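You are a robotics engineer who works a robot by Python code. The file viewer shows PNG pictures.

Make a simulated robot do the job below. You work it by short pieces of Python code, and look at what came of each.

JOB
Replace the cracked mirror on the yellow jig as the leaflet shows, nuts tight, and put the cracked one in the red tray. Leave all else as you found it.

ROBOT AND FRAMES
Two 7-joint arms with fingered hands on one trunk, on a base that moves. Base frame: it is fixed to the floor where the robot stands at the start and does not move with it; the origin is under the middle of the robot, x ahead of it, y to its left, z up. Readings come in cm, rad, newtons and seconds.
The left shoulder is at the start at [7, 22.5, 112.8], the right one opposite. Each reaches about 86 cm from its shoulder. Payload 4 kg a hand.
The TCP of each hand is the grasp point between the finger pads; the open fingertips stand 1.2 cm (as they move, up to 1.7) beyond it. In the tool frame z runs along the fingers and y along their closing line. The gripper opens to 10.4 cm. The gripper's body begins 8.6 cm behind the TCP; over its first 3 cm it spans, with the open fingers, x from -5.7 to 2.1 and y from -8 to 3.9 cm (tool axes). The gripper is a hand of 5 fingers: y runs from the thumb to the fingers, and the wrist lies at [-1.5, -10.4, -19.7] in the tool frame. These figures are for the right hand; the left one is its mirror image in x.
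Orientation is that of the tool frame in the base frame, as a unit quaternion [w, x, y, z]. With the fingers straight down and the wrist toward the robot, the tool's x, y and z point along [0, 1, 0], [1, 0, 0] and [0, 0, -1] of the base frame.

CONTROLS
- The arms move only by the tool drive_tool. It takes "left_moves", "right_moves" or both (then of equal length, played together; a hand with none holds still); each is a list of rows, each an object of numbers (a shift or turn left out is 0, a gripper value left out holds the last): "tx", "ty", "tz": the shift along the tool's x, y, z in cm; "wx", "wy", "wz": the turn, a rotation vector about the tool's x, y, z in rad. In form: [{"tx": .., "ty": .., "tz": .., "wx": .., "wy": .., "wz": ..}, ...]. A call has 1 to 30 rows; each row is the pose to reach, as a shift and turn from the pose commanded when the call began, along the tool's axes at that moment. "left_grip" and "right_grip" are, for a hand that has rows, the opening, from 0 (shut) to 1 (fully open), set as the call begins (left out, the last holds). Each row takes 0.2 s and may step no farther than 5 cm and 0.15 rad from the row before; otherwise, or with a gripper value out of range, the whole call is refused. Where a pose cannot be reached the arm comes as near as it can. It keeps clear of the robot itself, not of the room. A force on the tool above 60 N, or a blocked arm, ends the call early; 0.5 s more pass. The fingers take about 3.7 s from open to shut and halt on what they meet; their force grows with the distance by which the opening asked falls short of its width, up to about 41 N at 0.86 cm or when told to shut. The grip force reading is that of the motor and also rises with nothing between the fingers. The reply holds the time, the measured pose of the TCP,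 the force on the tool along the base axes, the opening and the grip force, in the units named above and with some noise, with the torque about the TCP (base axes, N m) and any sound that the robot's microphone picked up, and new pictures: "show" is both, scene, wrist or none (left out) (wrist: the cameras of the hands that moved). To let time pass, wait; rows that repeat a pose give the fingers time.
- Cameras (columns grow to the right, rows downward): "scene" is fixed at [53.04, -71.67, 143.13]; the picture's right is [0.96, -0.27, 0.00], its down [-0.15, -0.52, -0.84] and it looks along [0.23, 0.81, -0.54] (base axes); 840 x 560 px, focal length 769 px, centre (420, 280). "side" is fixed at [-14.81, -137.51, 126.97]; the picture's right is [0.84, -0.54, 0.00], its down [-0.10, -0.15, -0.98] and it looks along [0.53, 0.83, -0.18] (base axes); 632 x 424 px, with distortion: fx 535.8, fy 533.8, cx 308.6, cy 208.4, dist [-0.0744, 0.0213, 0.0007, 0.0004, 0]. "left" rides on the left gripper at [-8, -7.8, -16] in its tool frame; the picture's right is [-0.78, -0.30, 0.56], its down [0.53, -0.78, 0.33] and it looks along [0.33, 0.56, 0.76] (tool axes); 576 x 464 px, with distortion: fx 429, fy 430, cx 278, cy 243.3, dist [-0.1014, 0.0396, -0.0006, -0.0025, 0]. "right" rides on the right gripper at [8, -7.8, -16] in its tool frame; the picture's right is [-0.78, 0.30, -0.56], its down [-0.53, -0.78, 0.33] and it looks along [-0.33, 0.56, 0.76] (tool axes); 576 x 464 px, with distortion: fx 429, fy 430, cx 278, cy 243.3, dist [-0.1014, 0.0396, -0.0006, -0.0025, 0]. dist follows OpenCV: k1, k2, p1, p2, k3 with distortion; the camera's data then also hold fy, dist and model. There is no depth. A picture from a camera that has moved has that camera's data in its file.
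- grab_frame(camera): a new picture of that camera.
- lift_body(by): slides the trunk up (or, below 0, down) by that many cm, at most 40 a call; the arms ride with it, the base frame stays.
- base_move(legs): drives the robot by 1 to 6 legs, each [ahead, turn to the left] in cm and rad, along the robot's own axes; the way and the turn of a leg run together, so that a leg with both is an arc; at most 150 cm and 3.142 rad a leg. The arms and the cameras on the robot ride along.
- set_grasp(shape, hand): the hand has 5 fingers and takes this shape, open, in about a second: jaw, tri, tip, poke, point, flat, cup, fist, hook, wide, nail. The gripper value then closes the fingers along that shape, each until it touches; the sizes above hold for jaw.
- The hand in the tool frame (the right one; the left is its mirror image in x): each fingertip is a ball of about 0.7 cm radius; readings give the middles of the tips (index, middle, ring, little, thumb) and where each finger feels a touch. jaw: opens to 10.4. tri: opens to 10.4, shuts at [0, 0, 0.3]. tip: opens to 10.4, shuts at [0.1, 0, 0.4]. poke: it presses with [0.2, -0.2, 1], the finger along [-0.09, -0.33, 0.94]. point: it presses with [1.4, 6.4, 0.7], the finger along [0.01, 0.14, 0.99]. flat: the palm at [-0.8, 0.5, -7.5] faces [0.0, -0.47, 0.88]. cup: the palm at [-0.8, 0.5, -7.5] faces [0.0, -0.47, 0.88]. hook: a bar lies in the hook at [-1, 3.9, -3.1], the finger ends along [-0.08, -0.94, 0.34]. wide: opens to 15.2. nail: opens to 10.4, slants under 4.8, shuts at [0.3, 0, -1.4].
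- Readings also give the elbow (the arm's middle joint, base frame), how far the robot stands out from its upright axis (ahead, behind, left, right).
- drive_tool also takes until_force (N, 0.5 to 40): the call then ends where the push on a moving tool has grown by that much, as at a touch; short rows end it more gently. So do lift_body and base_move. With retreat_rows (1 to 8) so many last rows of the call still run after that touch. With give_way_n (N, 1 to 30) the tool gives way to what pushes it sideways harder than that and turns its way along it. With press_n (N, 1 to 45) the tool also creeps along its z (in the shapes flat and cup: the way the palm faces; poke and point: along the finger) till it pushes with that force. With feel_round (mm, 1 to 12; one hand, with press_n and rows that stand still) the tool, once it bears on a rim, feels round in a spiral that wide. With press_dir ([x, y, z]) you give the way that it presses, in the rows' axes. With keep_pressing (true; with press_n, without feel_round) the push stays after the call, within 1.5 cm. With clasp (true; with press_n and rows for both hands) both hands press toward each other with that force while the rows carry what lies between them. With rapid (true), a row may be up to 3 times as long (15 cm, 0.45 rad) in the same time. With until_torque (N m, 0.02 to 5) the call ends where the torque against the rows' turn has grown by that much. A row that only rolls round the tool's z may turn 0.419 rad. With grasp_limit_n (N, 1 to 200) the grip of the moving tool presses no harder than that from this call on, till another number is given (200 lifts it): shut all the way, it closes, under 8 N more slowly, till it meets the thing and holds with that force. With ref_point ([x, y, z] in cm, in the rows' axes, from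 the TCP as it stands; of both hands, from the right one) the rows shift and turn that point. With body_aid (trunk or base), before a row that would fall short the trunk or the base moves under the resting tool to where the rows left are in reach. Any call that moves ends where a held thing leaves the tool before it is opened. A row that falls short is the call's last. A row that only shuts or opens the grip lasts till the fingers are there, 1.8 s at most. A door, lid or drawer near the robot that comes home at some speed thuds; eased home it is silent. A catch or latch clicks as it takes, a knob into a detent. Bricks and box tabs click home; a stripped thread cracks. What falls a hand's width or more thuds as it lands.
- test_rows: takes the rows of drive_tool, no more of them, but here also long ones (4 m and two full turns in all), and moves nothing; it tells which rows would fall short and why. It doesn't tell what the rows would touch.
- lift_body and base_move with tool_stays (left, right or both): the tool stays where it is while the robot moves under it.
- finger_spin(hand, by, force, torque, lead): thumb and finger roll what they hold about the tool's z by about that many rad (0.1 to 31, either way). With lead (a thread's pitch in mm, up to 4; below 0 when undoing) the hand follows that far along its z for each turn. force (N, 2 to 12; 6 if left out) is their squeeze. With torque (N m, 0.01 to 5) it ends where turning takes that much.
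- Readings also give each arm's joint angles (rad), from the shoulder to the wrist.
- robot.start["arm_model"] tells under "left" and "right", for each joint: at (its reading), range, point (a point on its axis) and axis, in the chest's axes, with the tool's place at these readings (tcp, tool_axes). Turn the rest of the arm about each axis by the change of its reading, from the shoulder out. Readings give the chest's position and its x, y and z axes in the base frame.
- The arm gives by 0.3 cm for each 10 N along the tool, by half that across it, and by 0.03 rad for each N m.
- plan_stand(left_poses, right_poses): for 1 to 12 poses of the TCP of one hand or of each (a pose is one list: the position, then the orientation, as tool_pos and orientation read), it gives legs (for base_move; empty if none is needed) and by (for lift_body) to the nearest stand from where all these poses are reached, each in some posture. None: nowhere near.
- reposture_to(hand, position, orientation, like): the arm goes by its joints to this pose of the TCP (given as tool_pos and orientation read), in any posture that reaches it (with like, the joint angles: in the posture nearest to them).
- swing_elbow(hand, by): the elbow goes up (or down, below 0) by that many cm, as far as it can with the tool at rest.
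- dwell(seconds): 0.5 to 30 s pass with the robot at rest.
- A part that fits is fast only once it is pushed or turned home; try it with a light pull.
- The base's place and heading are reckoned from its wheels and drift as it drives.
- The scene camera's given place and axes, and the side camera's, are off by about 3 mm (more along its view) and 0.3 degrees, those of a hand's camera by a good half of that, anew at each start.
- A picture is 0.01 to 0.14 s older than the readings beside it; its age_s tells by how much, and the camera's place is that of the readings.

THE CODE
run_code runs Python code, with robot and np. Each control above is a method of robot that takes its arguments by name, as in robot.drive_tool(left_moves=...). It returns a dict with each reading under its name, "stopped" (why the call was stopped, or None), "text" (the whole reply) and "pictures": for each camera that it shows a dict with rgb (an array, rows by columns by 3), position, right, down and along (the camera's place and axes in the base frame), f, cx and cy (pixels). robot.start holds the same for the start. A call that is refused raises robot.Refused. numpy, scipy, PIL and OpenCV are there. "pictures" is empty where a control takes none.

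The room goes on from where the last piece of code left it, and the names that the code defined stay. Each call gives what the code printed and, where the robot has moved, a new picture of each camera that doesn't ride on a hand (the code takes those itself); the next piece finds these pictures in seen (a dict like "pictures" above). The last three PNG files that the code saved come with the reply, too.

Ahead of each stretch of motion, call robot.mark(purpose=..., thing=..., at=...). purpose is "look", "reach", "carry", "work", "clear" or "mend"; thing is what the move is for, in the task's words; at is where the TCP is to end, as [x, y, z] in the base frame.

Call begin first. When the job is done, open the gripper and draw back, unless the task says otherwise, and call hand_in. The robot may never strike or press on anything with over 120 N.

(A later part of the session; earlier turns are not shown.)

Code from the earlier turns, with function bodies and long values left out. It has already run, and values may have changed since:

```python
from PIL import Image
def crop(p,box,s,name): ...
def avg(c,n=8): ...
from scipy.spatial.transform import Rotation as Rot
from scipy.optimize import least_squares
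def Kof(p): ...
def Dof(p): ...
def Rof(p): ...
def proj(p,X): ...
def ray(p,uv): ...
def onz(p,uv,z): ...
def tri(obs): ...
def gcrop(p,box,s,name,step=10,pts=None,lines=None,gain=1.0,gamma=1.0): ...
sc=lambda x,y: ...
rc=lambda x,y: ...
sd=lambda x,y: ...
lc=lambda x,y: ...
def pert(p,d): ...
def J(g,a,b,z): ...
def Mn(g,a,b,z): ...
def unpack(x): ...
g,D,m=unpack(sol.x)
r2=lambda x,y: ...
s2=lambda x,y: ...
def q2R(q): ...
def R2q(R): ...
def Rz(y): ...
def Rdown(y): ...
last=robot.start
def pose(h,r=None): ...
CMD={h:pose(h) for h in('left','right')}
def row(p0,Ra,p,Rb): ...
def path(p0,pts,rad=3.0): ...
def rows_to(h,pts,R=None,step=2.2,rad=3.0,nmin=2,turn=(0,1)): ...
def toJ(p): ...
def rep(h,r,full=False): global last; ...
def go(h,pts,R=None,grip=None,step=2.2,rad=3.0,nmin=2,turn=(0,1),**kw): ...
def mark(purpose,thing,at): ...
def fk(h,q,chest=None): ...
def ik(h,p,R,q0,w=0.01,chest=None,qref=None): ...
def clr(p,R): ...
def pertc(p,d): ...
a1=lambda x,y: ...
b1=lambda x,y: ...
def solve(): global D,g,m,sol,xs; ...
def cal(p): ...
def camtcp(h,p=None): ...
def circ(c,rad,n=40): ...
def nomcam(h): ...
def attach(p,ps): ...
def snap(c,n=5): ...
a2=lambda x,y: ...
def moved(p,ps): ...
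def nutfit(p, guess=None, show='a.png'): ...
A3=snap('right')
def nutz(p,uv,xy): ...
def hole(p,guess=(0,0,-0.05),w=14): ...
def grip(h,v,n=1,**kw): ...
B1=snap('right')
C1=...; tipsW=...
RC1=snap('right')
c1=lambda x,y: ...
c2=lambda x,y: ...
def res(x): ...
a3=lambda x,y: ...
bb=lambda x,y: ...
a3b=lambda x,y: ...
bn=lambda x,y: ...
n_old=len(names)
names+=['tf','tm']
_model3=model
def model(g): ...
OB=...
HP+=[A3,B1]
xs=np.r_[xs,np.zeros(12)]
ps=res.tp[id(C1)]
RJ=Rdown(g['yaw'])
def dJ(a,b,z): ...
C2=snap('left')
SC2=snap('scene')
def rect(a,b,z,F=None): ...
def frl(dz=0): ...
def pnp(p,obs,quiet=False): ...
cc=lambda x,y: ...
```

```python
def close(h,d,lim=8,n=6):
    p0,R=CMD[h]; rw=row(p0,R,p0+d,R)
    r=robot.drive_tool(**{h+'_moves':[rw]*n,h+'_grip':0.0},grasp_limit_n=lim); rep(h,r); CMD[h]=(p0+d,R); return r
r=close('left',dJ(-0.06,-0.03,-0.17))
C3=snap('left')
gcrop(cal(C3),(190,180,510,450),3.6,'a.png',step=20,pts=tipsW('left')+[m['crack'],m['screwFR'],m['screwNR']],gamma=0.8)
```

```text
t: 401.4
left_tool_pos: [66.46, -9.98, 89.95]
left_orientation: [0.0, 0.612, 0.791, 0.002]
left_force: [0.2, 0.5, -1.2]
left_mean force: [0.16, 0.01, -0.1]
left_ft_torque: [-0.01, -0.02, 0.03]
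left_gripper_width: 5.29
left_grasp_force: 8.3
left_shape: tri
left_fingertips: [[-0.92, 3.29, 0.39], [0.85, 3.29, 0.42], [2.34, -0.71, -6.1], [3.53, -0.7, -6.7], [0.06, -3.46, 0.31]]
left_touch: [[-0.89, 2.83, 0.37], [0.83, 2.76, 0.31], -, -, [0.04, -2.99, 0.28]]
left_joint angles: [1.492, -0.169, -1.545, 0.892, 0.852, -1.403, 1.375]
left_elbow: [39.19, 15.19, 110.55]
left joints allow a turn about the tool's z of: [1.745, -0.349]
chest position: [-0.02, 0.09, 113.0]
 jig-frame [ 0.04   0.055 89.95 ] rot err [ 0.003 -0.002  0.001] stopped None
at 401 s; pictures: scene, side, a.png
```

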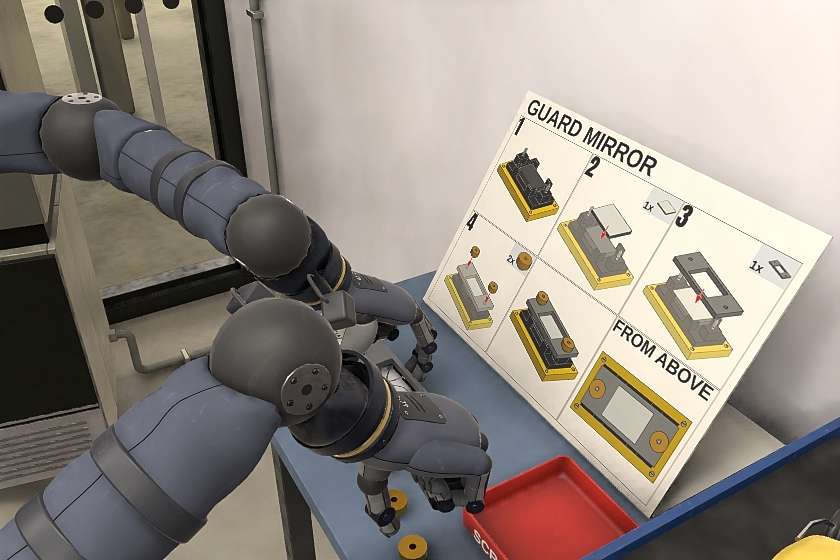

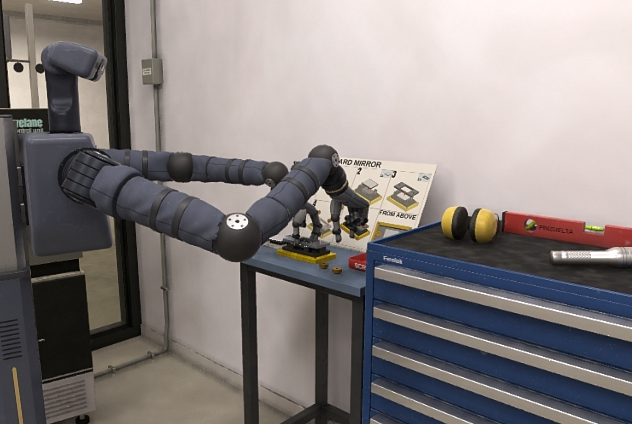

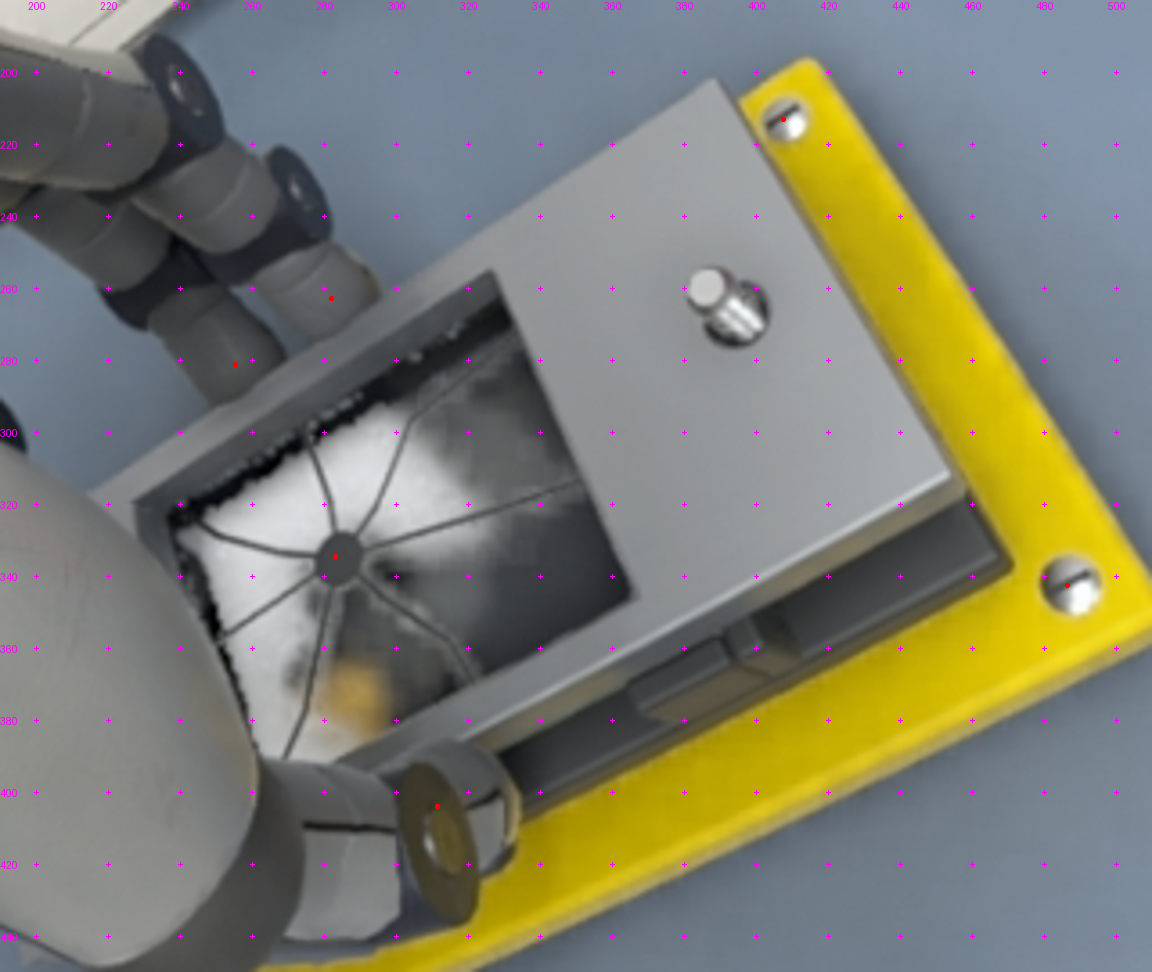

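```python
FR0=CMD['left'][0].copy(); WL=J(g,-5,42,100)
mark('carry','frame',WL)
r=go('left',[FR0+[0,0,2.3]],step=0.35,until_force=6)
C4=snap('left'); SC4=snap('side')
gcrop(cal(C4),(190,180,510,450),3.6,'a.png',step=20,pts=tipsW('left')+[m['crack'],m['screwFR'],m['screwNR']],gamma=0.8)
gcrop(cal(SC4),(265,205,345,275),12,'b.png',gamma=0.8)
```

```text
t: 403.0
left_tool_pos: [66.46, -10.03, 92.16]
left_orientation: [0.0, 0.612, 0.791, 0.002]
left_force: [-0.2, -0.4, -0.9]
left_ft_torque: [-0.02, -0.03, 0.02]
left_gripper_width: 5.25
left_grasp_force: 7.6
left_shape: tri
left_fingertips: [[-0.92, 3.29, 0.39], [0.85, 3.29, 0.42], [2.55, -0.4, -6.61], [3.76, -0.6, -7.12], [0.06, -3.46, 0.31]]
left_touch: [[-0.98, 2.88, 0.34], [0.85, 2.81, 0.44], -, -, [-0.05, -3.03, 0.3]]
left_joint angles: [1.522, -0.169, -1.52, 0.901, 0.864, -1.435, 1.358]
left_elbow: [39.06, 15.13, 111.51]
left joints allow a turn about the tool's z of: [1.745, -0.349]
chest position: [-0.02, 0.08, 113.0]
 jig-frame [ 0.028  0.006 92.16 ] rot err [ 0.003 -0.002  0.001] stopped None
at 403 s; pictures: scene, side, a.png, b.png
```

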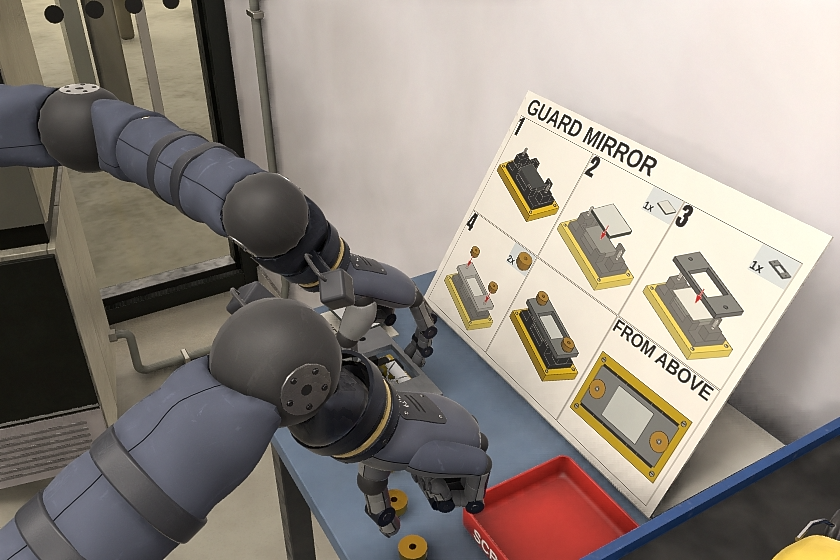

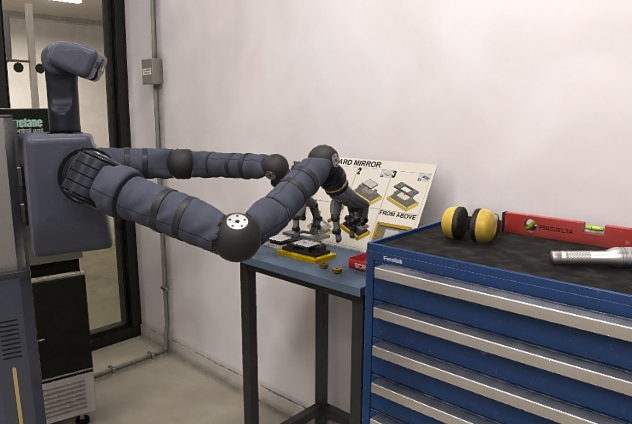

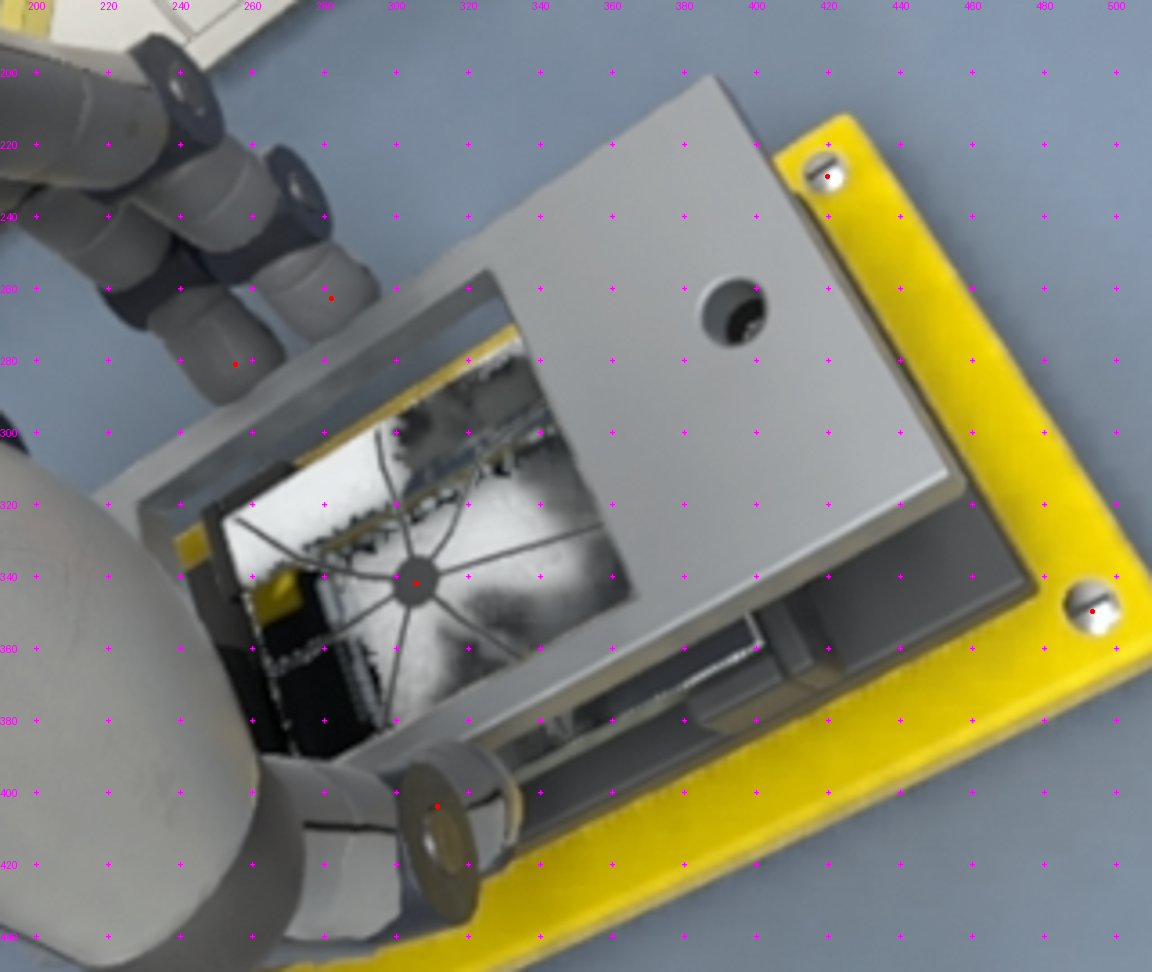

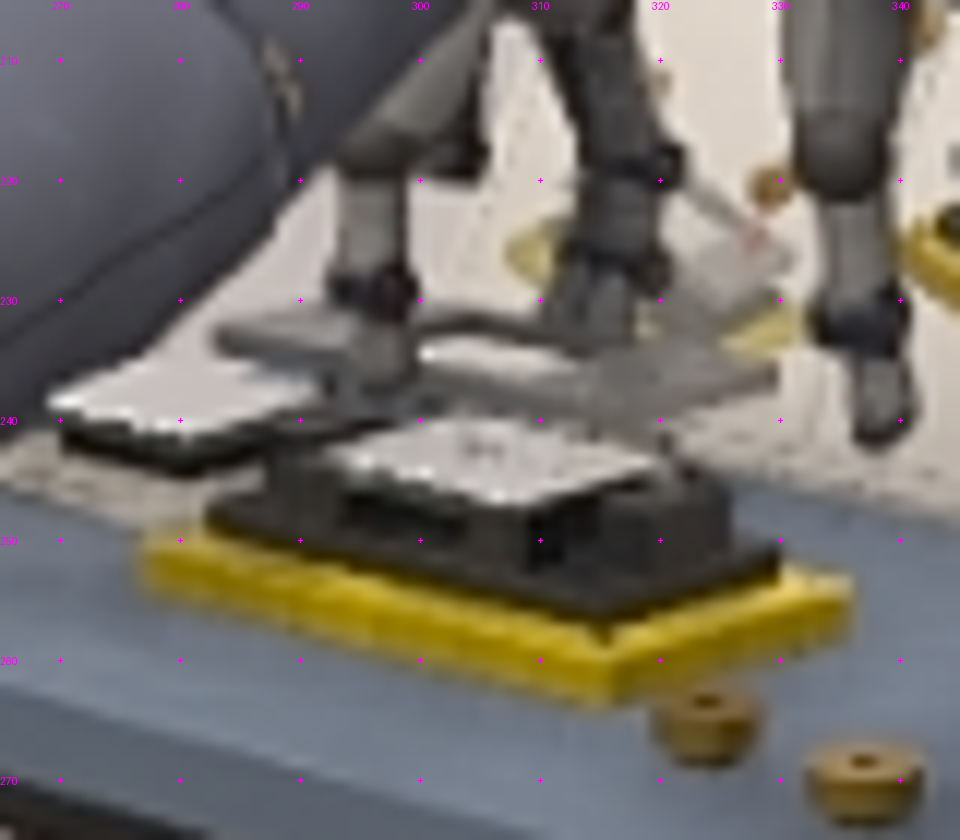

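```python
WL=J(g,-6,41,98); mark('carry','frame',WL)
r=go('left',[FR0+[0,0,7],WL],step=2.0,rad=6)
C5=snap('left'); gcrop(cal(C5),(190,180,510,450),3.6,'c.png',step=20,gamma=0.8)
if not r['stopped']:
    mark('reach','cracked mirror',J(g,0,0,89.05))
    r=robot.set_grasp(shape='tri',hand='right'); rep('right',r)
    r=go('right',[J(g,-0.5,-1.5,96.5),J(g,0,0,92.3)],RJ,grip=0.68,rad=5,step=2.0)
    E1=snap('right'); SE1=snap('scene')
    gcrop(cal(E1),(60,170,360,464),3.8,'a.png',step=20,pts=[v for k,v in m.items() if k[0] in 'sc']+tipsW('right'),gamma=0.7)
    gcrop(cal(SE1),(320,320,480,480),7,'b.png',pts=tipsW('right'),gamma=0.7)
```

```text
t: 408.2
left_tool_pos: [50.5, 28.02, 97.93]
left_orientation: [0.0, 0.612, 0.791, 0.002]
left_force: [0.0, 0.1, -1.4]
left_ft_torque: [0.0, -0.03, 0.0]
left_gripper_width: 5.25
left_grasp_force: 7.8
left_shape: tri
left_fingertips: [[-0.92, 3.29, 0.39], [0.85, 3.29, 0.42], [2.55, -0.4, -6.61], [3.76, -0.6, -7.12], [0.06, -3.46, 0.31]]
left_touch: [[-0.92, 2.85, 0.35], [0.81, 2.82, 0.4], -, -, [-0.02, -3.0, 0.22]]
left_joint angles: [1.588, 1.157, -1.422, 2.164, 1.052, -1.497, 1.248]
left_elbow: [21.9, 52.06, 113.44]
left joints allow a turn about the tool's z of: [3.84, -1.92]
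chest position: [0.09, -0.14, 112.77]
 jig-frame [-5.895 40.841 97.93 ] rot err [ 0.003 -0.002  0.001] stopped None
t: 409.1
right_tool_pos: [63.84, -32.51, 96.01]
right_orientation: [-0.001, 0.61, 0.793, -0.001]
right_force: [-0.8, -0.3, -0.6]
right_ft_torque: [0.01, 0.0, -0.03]
right_gripper_width: 9.53
right_grasp_force: 0.1
right_shape: tri
right_fingertips: [[0.77, 5.78, 0.31], [-0.84, 5.63, 0.4], [-2.52, -0.7, -5.43], [-3.55, -0.73, -6.23], [-0.02, -5.9, 0.19]]
right_joint angles: [1.056, 0.846, -0.667, 1.513, 1.07, -1.384, 0.145]
right_elbow: [27.47, -46.23, 102.71]
chest position: [0.08, -0.15, 112.77]
 jig-frame [ -8.138 -21.101  96.01 ] rot err [-0.     0.003  0.006] stopped None
t: 412.3
right_tool_pos: [66.42, -10.19, 92.08]
right_orientation: [-0.001, 0.61, 0.793, -0.001]
right_force: [-0.1, 0.5, -0.1]
right_ft_torque: [0.0, 0.02, 0.03]
right_gripper_width: 6.95
right_grasp_force: 0.0
right_shape: tri
right_fingertips: [[0.92, 4.17, 0.41], [-0.93, 4.16, 0.4], [-2.33, -0.71, -5.53], [-3.64, -0.92, -6.16], [-0.04, -4.23, 0.31]]
right_joint angles: [1.129, 0.405, -0.892, 1.461, 0.747, -1.414, 0.511]
right_elbow: [35.47, -33.79, 100.99]
right joints allow a turn about the tool's z of: [1.92, -1.571]
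chest position: [0.08, -0.12, 112.78]
 jig-frame [-0.051 -0.139 92.08 ] rot err [-0.     0.003  0.006] stopped None
at 412 s; pictures: scene, side, c.png, a.png, b.png
```

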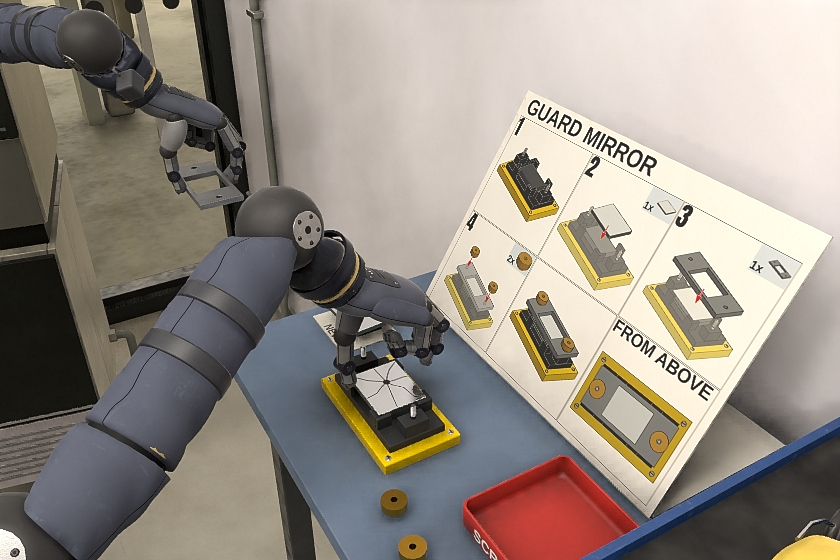

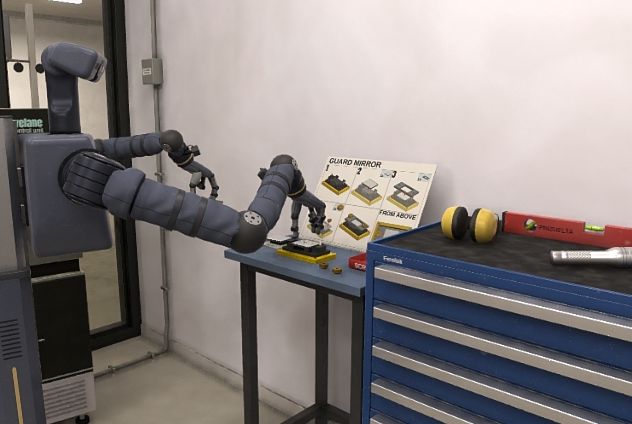

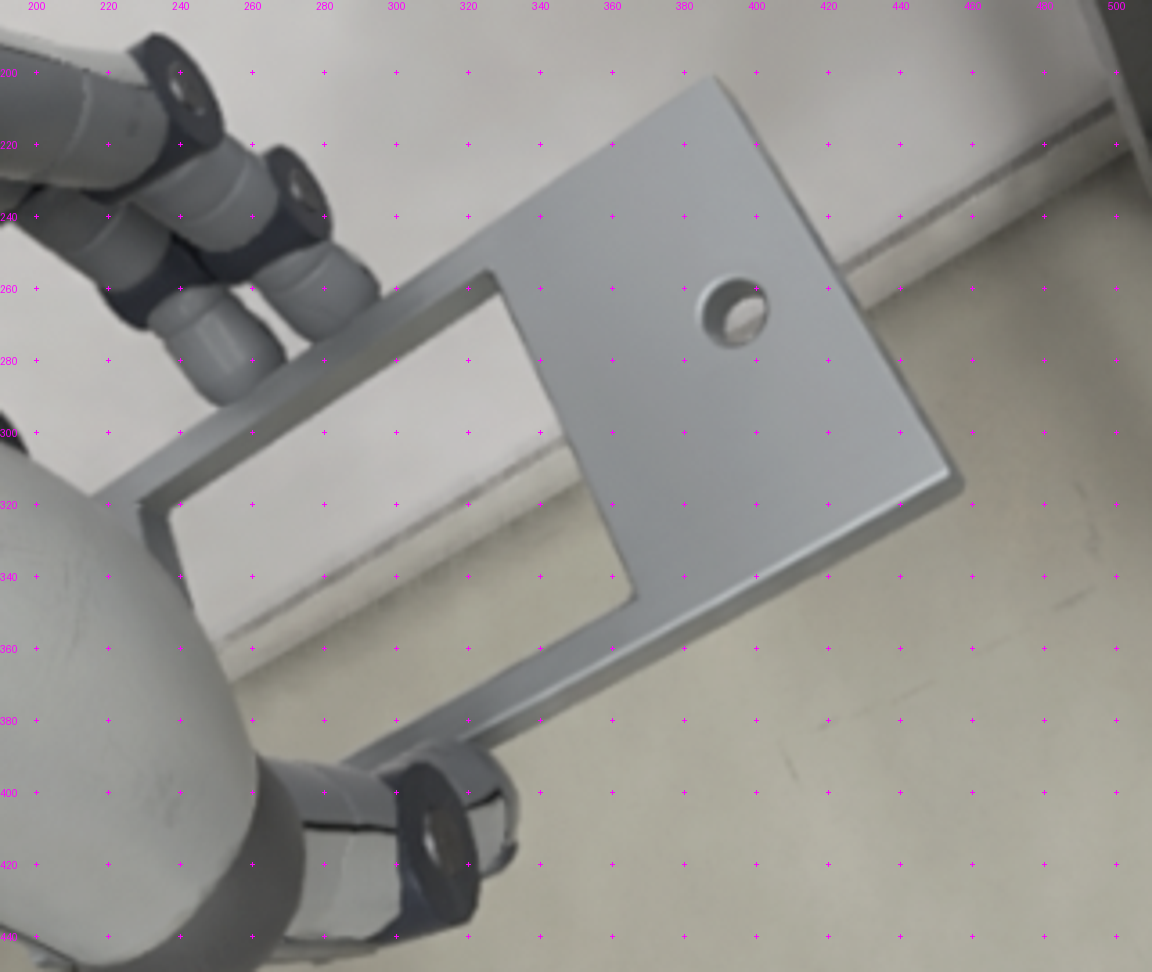

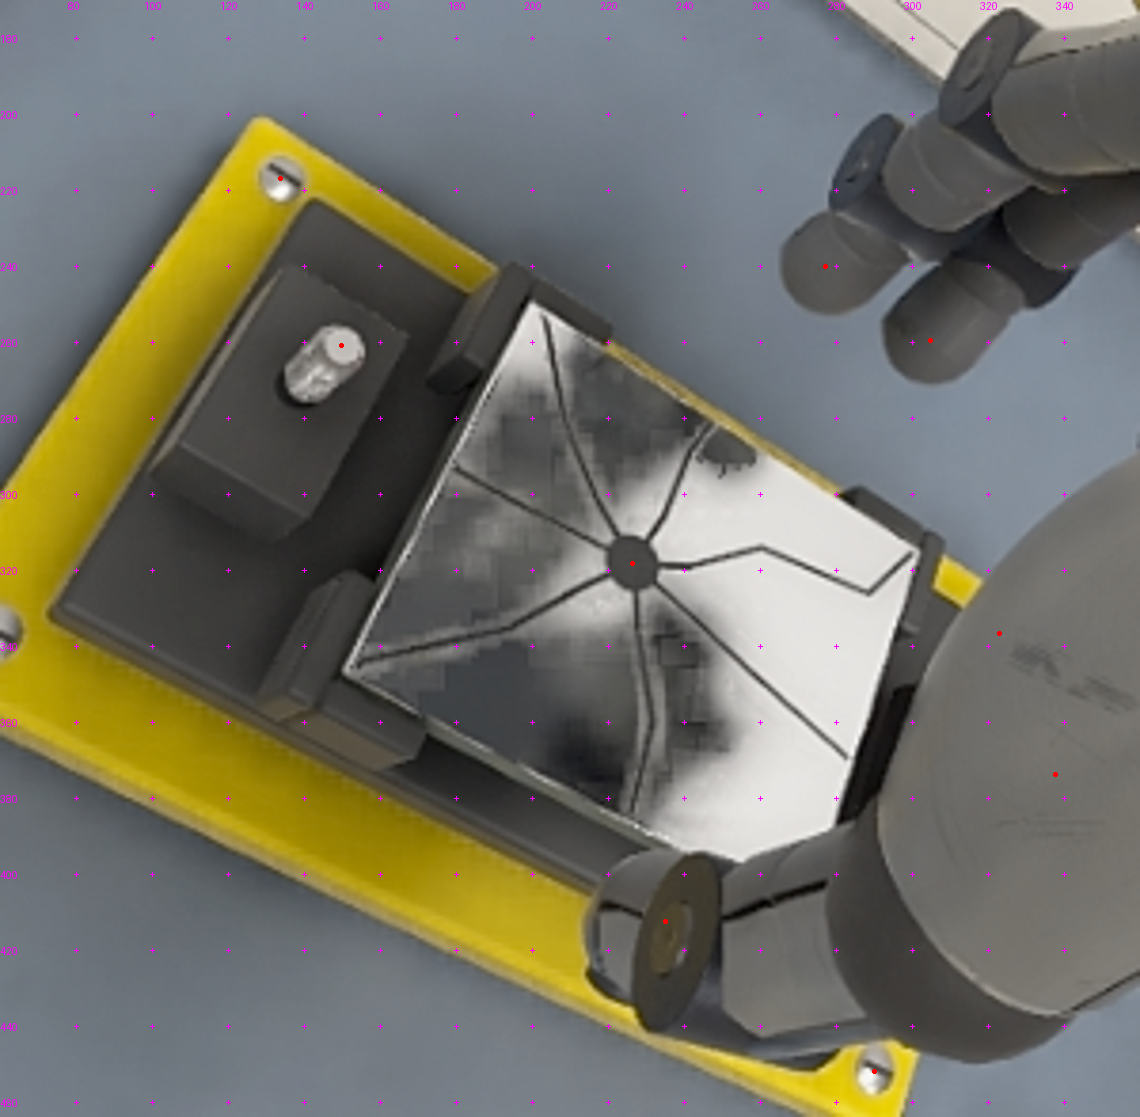

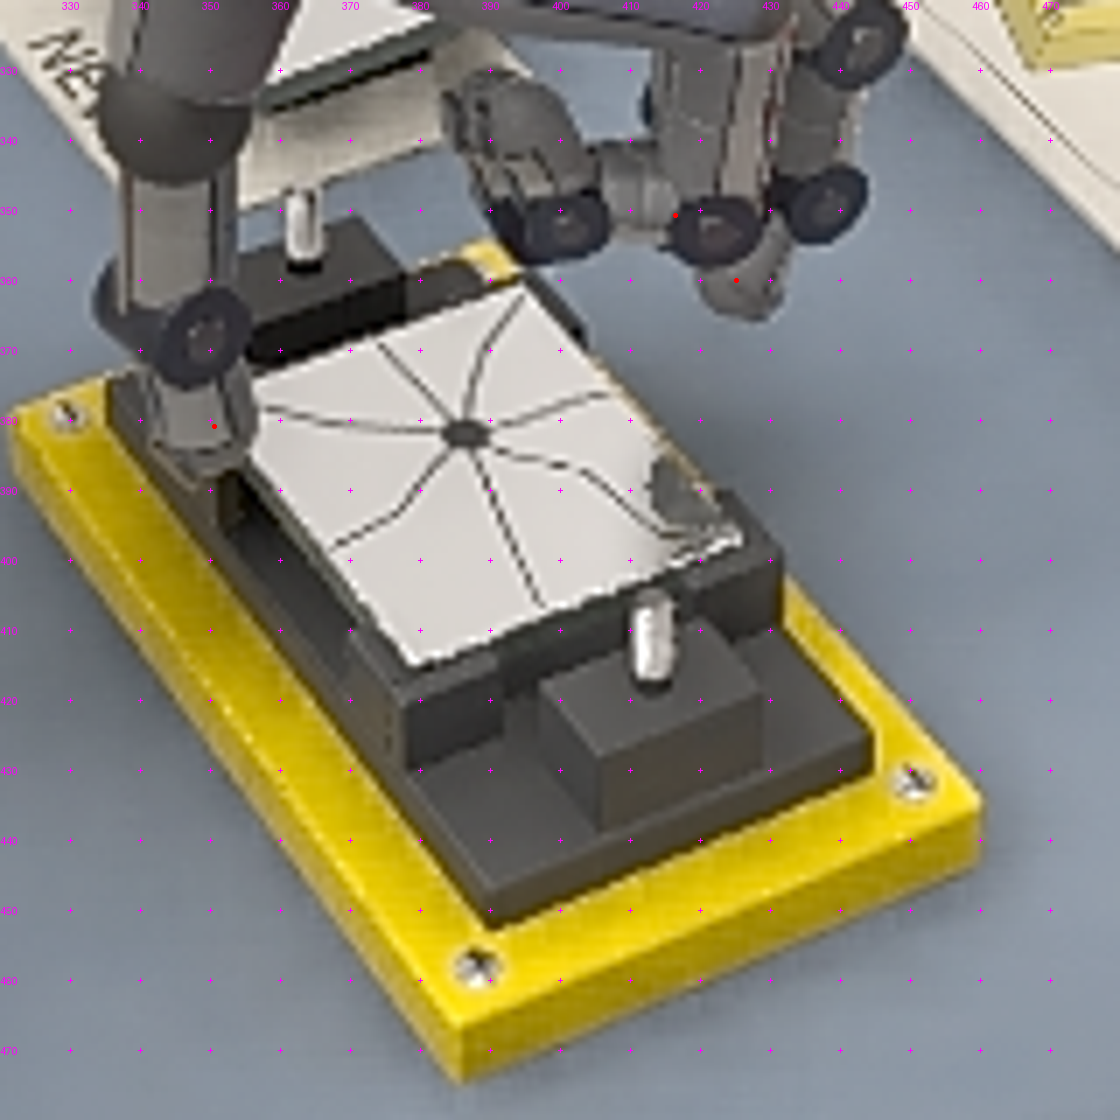

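```python
ee=lambda x,y:(60+x/3.8,170+y/3.8)
E1t=pnp(E1,[('studL',ee(342,345)),('crack',ee(632,562)),('screwFL',ee(282,178)),('screwNR',ee(875,1070))])
for k,uv in dict(FL=ee(531,300),NL=ee(341,671),FR=ee(921,552)).items(): print(k,toJ(onz(cal(E1t),uv,g['kz'])))
for k,uv in dict(FL=(523,280),FR=(746,540),NR=(411,668)).items(): print(k,toJ(onz(cal(SE1),(320+uv[0]/7,320+uv[1]/7),g['kz'])))
tgt=CMD['right'][0]+J(g,0.05,0,89.03)-E1t['tool'][0]
r=go('right',[tgt],step=0.7,until_force=3)
E2=snap('right')
gcrop(cal(E2),(60,170,360,464),3.8,'a.png',step=20,pts=[v for k,v in m.items() if k[0] in 'sc']+tipsW('right'),gamma=0.7)
```

```text
pnp [-0.077 -0.139 92.102] [0.    0.003 0.007] sd [0.025 0.015 0.044] res [ 0.1 -0.1  0.2  0.1 -0.2 -0.  -0.1 -0. ]
FL [ 2.783  3.501 88.979]
NL [-2.79   3.511 88.979]
FR [ 2.754 -3.488 88.979]
FL [ 2.865  3.572 88.979]
FR [ 2.789 -3.572 88.979]
NR [-2.856 -3.493 88.979]
t: 414.2
right_tool_pos: [66.44, -9.91, 89.17]
right_orientation: [-0.001, 0.61, 0.793, -0.001]
right_force: [0.4, -0.1, 0.3]
right_ft_torque: [0.01, -0.02, 0.0]
right_gripper_width: 6.95
right_grasp_force: 0.1
right_shape: tri
right_fingertips: [[0.92, 4.17, 0.41], [-0.93, 4.16, 0.4], [-2.33, -0.71, -5.53], [-3.64, -0.92, -6.16], [-0.04, -4.23, 0.31]]
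right_joint angles: [1.079, 0.401, -0.908, 1.45, 0.714, -1.36, 0.517]
right_elbow: [34.8, -33.99, 99.08]
right joints allow a turn about the tool's z of: [1.92, -1.571]
chest position: [0.08, -0.13, 112.78]
 jig-frame [ 0.038  0.127 89.17 ] rot err [-0.     0.003  0.006] stopped None
at 414 s; pictures: scene, side, a.png
```

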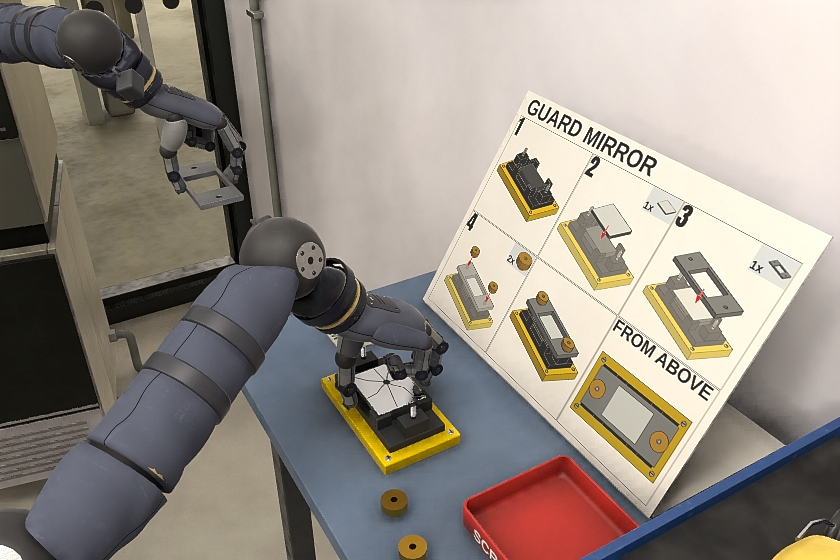

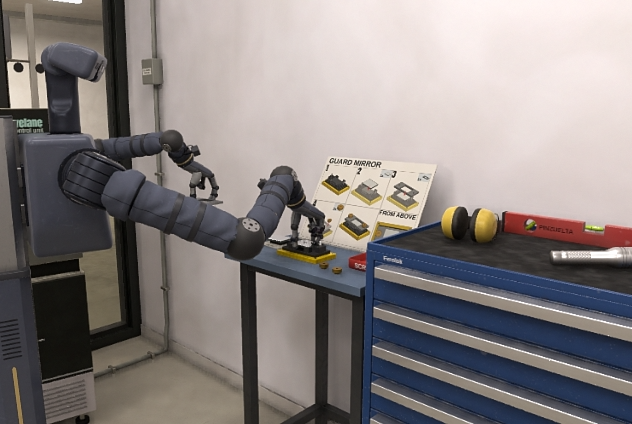

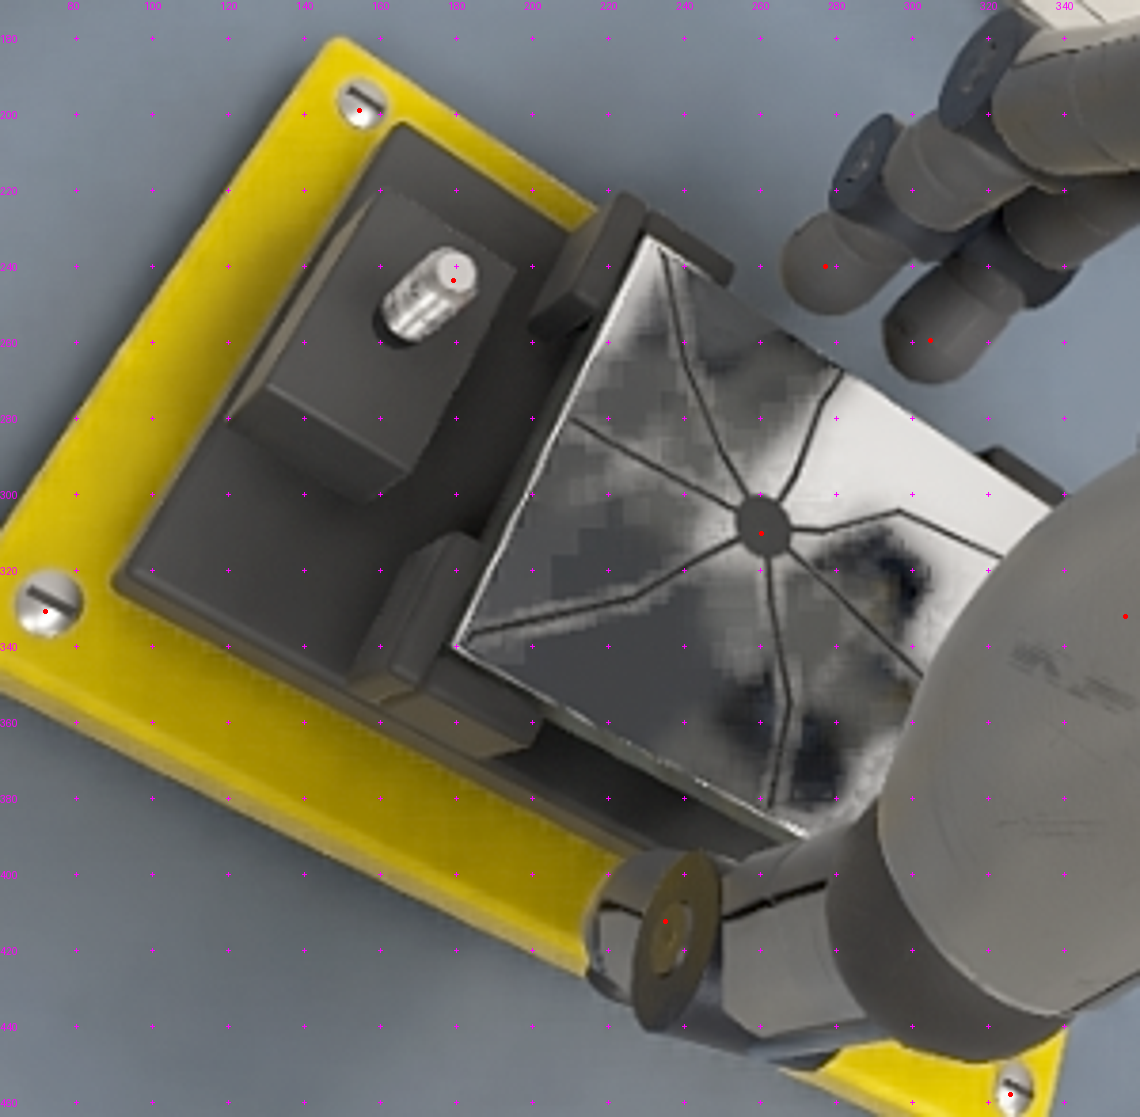

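```python
E2t=pnp(E2,[('studL',ee(455,272)),('crack',ee(763,525)),('screwFL',ee(362,103)),('screwNR',ee(1014,1087)),('screwNL',ee(49,603))])
d=J(g,0.05,0,89.03)-E2t['tool'][0]; print(d)
r=close('right',d,lim=7); MR0=CMD['right'][0].copy()
E3=snap('right')
print('tray',[toJ(onz(cal(RC1),np.array(uv)/2,87.7)) for uv in [(483,213),(360,422),(688,372)]])
TR=J(g,5.0,-22.1,86.6)
if r['right_gripper_width']>4.8:
    mark('carry','cracked mirror',TR)
    r=go('right',[MR0+[0,0,1.2]],step=0.4,until_force=6)
    E4=snap('right'); SE4=snap('scene')
    gcrop(cal(E4),(60,170,360,464),3.8,'a.png',step=20,pts=[v for k,v in m.items() if k[0] in 's']+tipsW('right'),gamma=0.7)
    gcrop(cal(SE4),(320,320,480,480),7,'b.png',pts=tipsW('right'),gamma=0.7)
```

```text
pnp [-0.046  0.095 89.125] [0.001 0.004 0.005] sd [0.017 0.01  0.031] res [ 0.2 -0.1  0.1  0.1 -0.1  0.2 -0.1 -0.  -0.1 -0.1]
[ 0.117 -0.068 -0.095]
t: 415.9
right_tool_pos: [66.51, -9.95, 89.05]
right_orientation: [-0.001, 0.61, 0.793, -0.001]
right_force: [1.3, 0.4, -0.8]
right_mean force: [0.1, -0.06, -0.2]
right_ft_torque: [0.04, -0.02, -0.01]
right_gripper_width: 5.05
right_grasp_force: 7.2
right_shape: tri
right_fingertips: [[0.95, 3.12, 0.34], [-0.97, 3.09, 0.42], [-2.45, -0.71, -6.01], [-3.63, -0.8, -6.56], [-0.03, -3.49, 0.3]]
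right_touch: [[0.87, 2.66, 0.4], [-0.94, 2.61, 0.42], -, -, [-0.04, -2.95, 0.25]]
right_joint angles: [1.08, 0.4, -0.908, 1.443, 0.712, -1.354, 0.513]
right_elbow: [35.25, -33.81, 99.4]
right joints allow a turn about the tool's z of: [1.92, -1.571]
chest position: [0.08, -0.13, 112.78]
 jig-frame [ 0.096  0.071 89.05 ] rot err [-0.     0.003  0.006] stopped None
tray [array([ 10.899, -16.29 ,  87.7  ]), array([ -0.678, -16.305,  87.7  ]), array([ 11.151, -27.696,  87.7  ])]
t: 417.0
right_tool_pos: [66.47, -10.08, 90.38]
right_orientation: [-0.001, 0.61, 0.793, -0.001]
right_force: [0.8, 0.7, -0.5]
right_ft_torque: [-0.02, 0.0, 0.02]
right_gripper_width: 5.0
right_grasp_force: 7.0
right_shape: tri
right_fingertips: [[0.95, 3.12, 0.34], [-0.97, 3.09, 0.42], [-2.46, -0.55, -6.53], [-3.71, -0.43, -7.05], [-0.03, -3.49, 0.3]]
right_touch: [[0.91, 2.63, 0.42], [-0.91, 2.61, 0.4], -, -, [-0.03, -3.02, 0.32]]
right_joint angles: [1.096, 0.401, -0.899, 1.454, 0.724, -1.381, 0.511]
right_elbow: [35.25, -34.11, 99.8]
right joints allow a turn about the tool's z of: [1.92, -1.571]
chest position: [0.1, -0.13, 112.78]
 jig-frame [ 0.025 -0.045 90.38 ] rot err [-0.     0.003  0.006] stopped None
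at 417 s; pictures: scene, side, a.png, b.png
```

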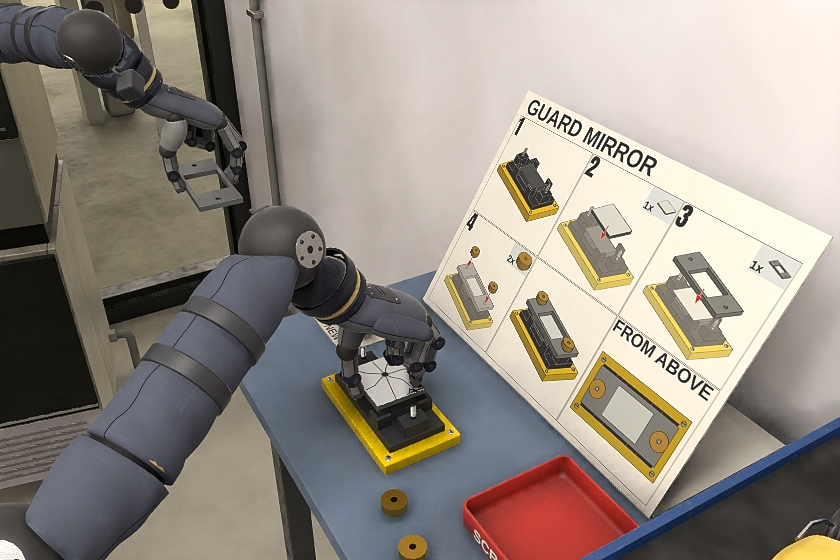

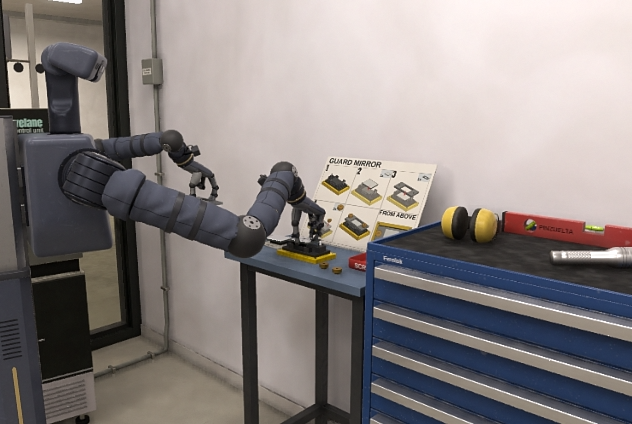

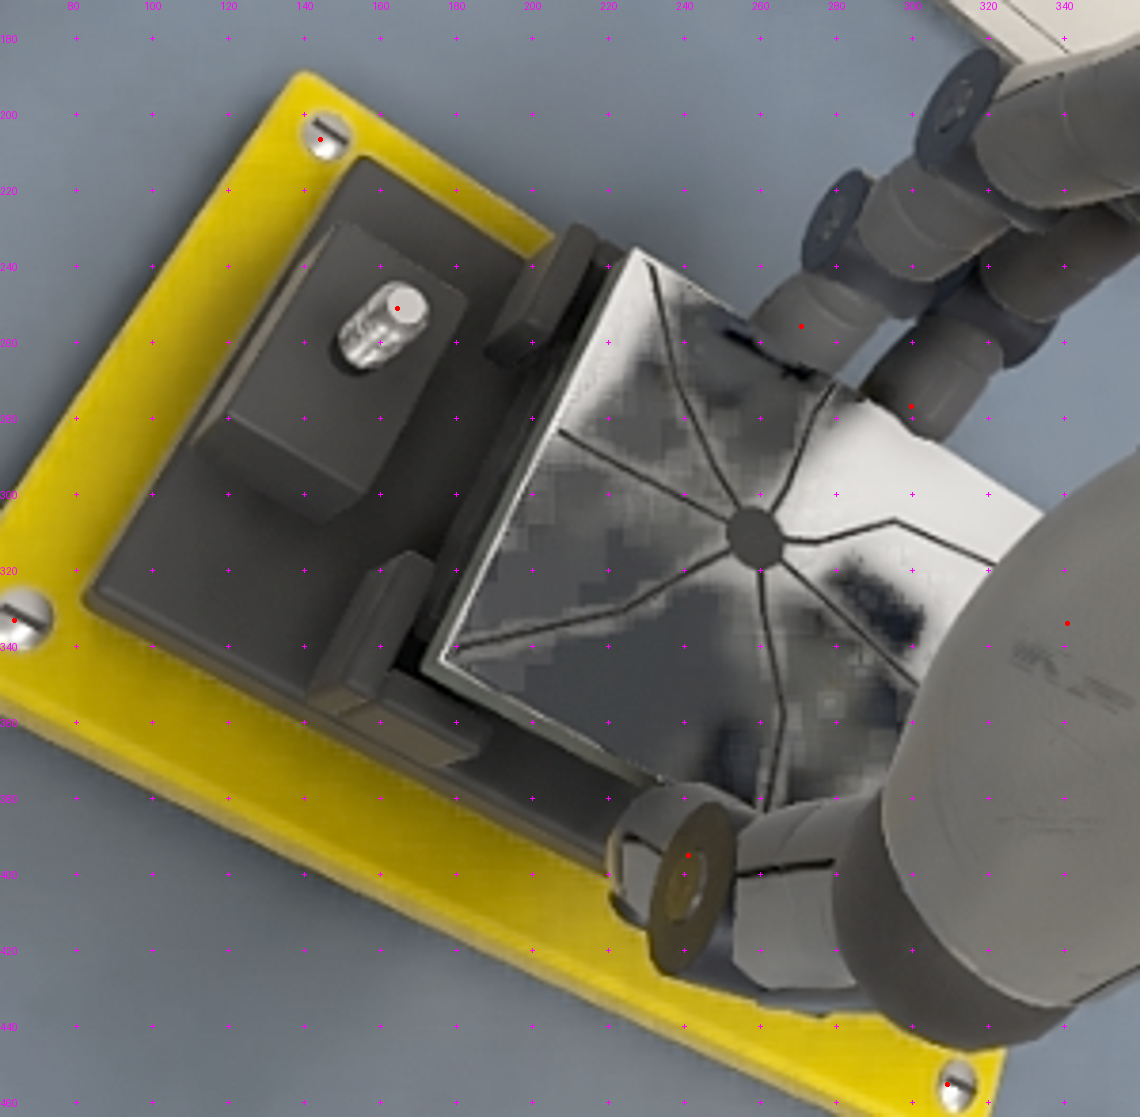

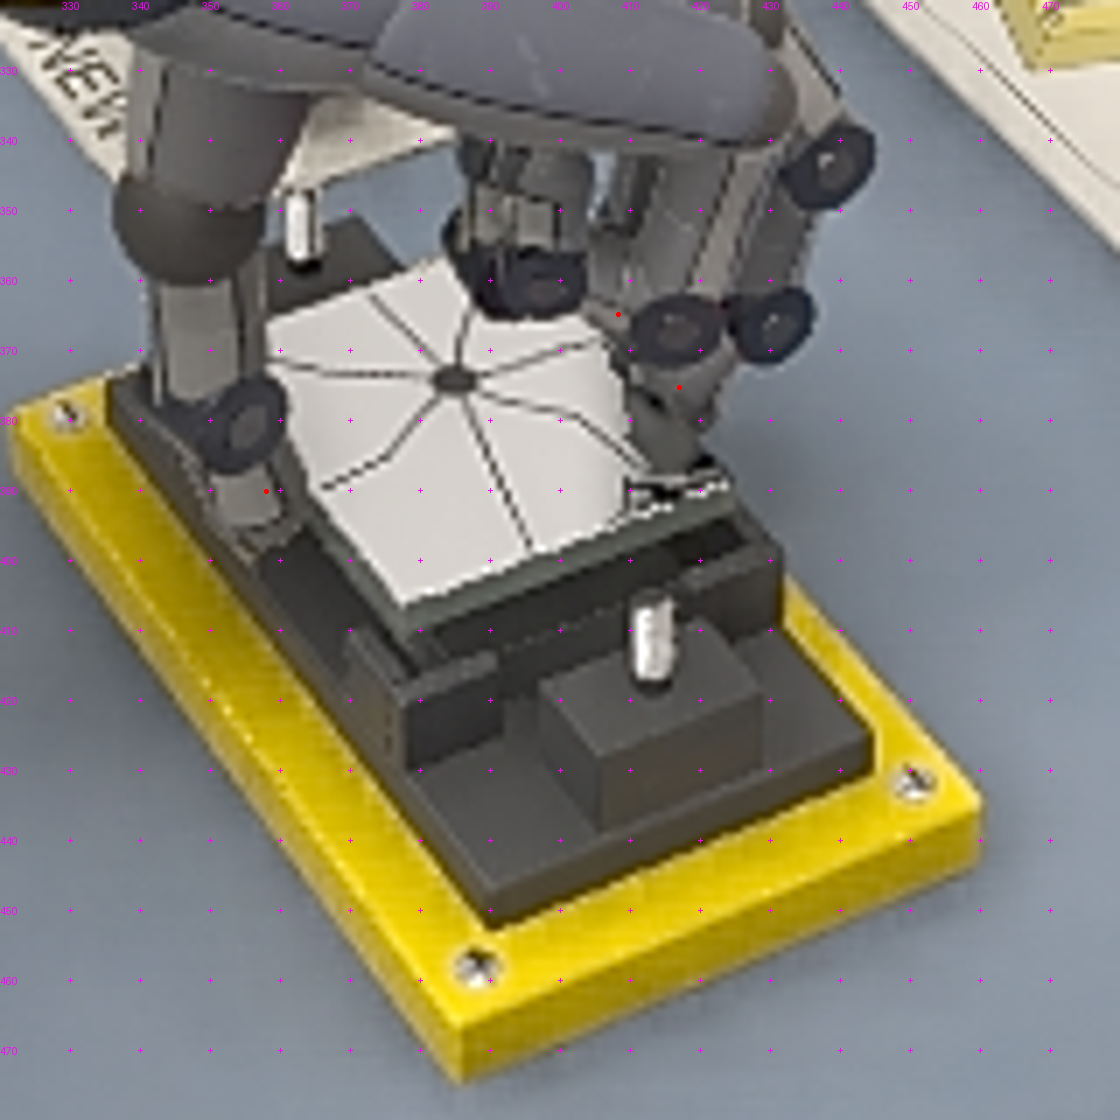

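```python
print('\n'.join(l for l in last['text'].split('\n') if l.startswith('left')))
C6=snap('left'); gcrop(cal(C6),(190,180,510,450),3.6,'a.png',step=20,gamma=0.8)
im=np.concatenate([np.array(Image.fromarray(p['rgb']).crop((150,120,260,225)).resize((660,630),Image.BICUBIC)) for p in(SE1,SE4)],1); Image.fromarray(im).save('b.png')
```

```text
left_tool_pos: [50.51, 28.04, 97.92]
left_orientation: [0.0, 0.612, 0.791, 0.002]
left_force: [0.0, -0.3, -1.2]
left_ft_torque: [-0.02, -0.01, 0.0]
left_gripper_width: 5.26
left_grasp_force: 7.5
left_shape: tri
left_fingertips: [[-0.79, 3.33, 0.35], [0.91, 3.29, 0.34], [2.55, -0.4, -6.61], [3.76, -0.6, -7.12], [0.14, -3.56, 0.26]]
left_touch: [[-0.79, 2.75, 0.41], [0.89, 2.76, 0.33], -, -, [0.08, -2.95, 0.27]]
left_joint angles: [1.588, 1.155, -1.421, 2.164, 1.052, -1.499, 1.248]
left_elbow: [21.9, 52.06, 113.44]
at 417 s; pictures: a.png, b.png
```

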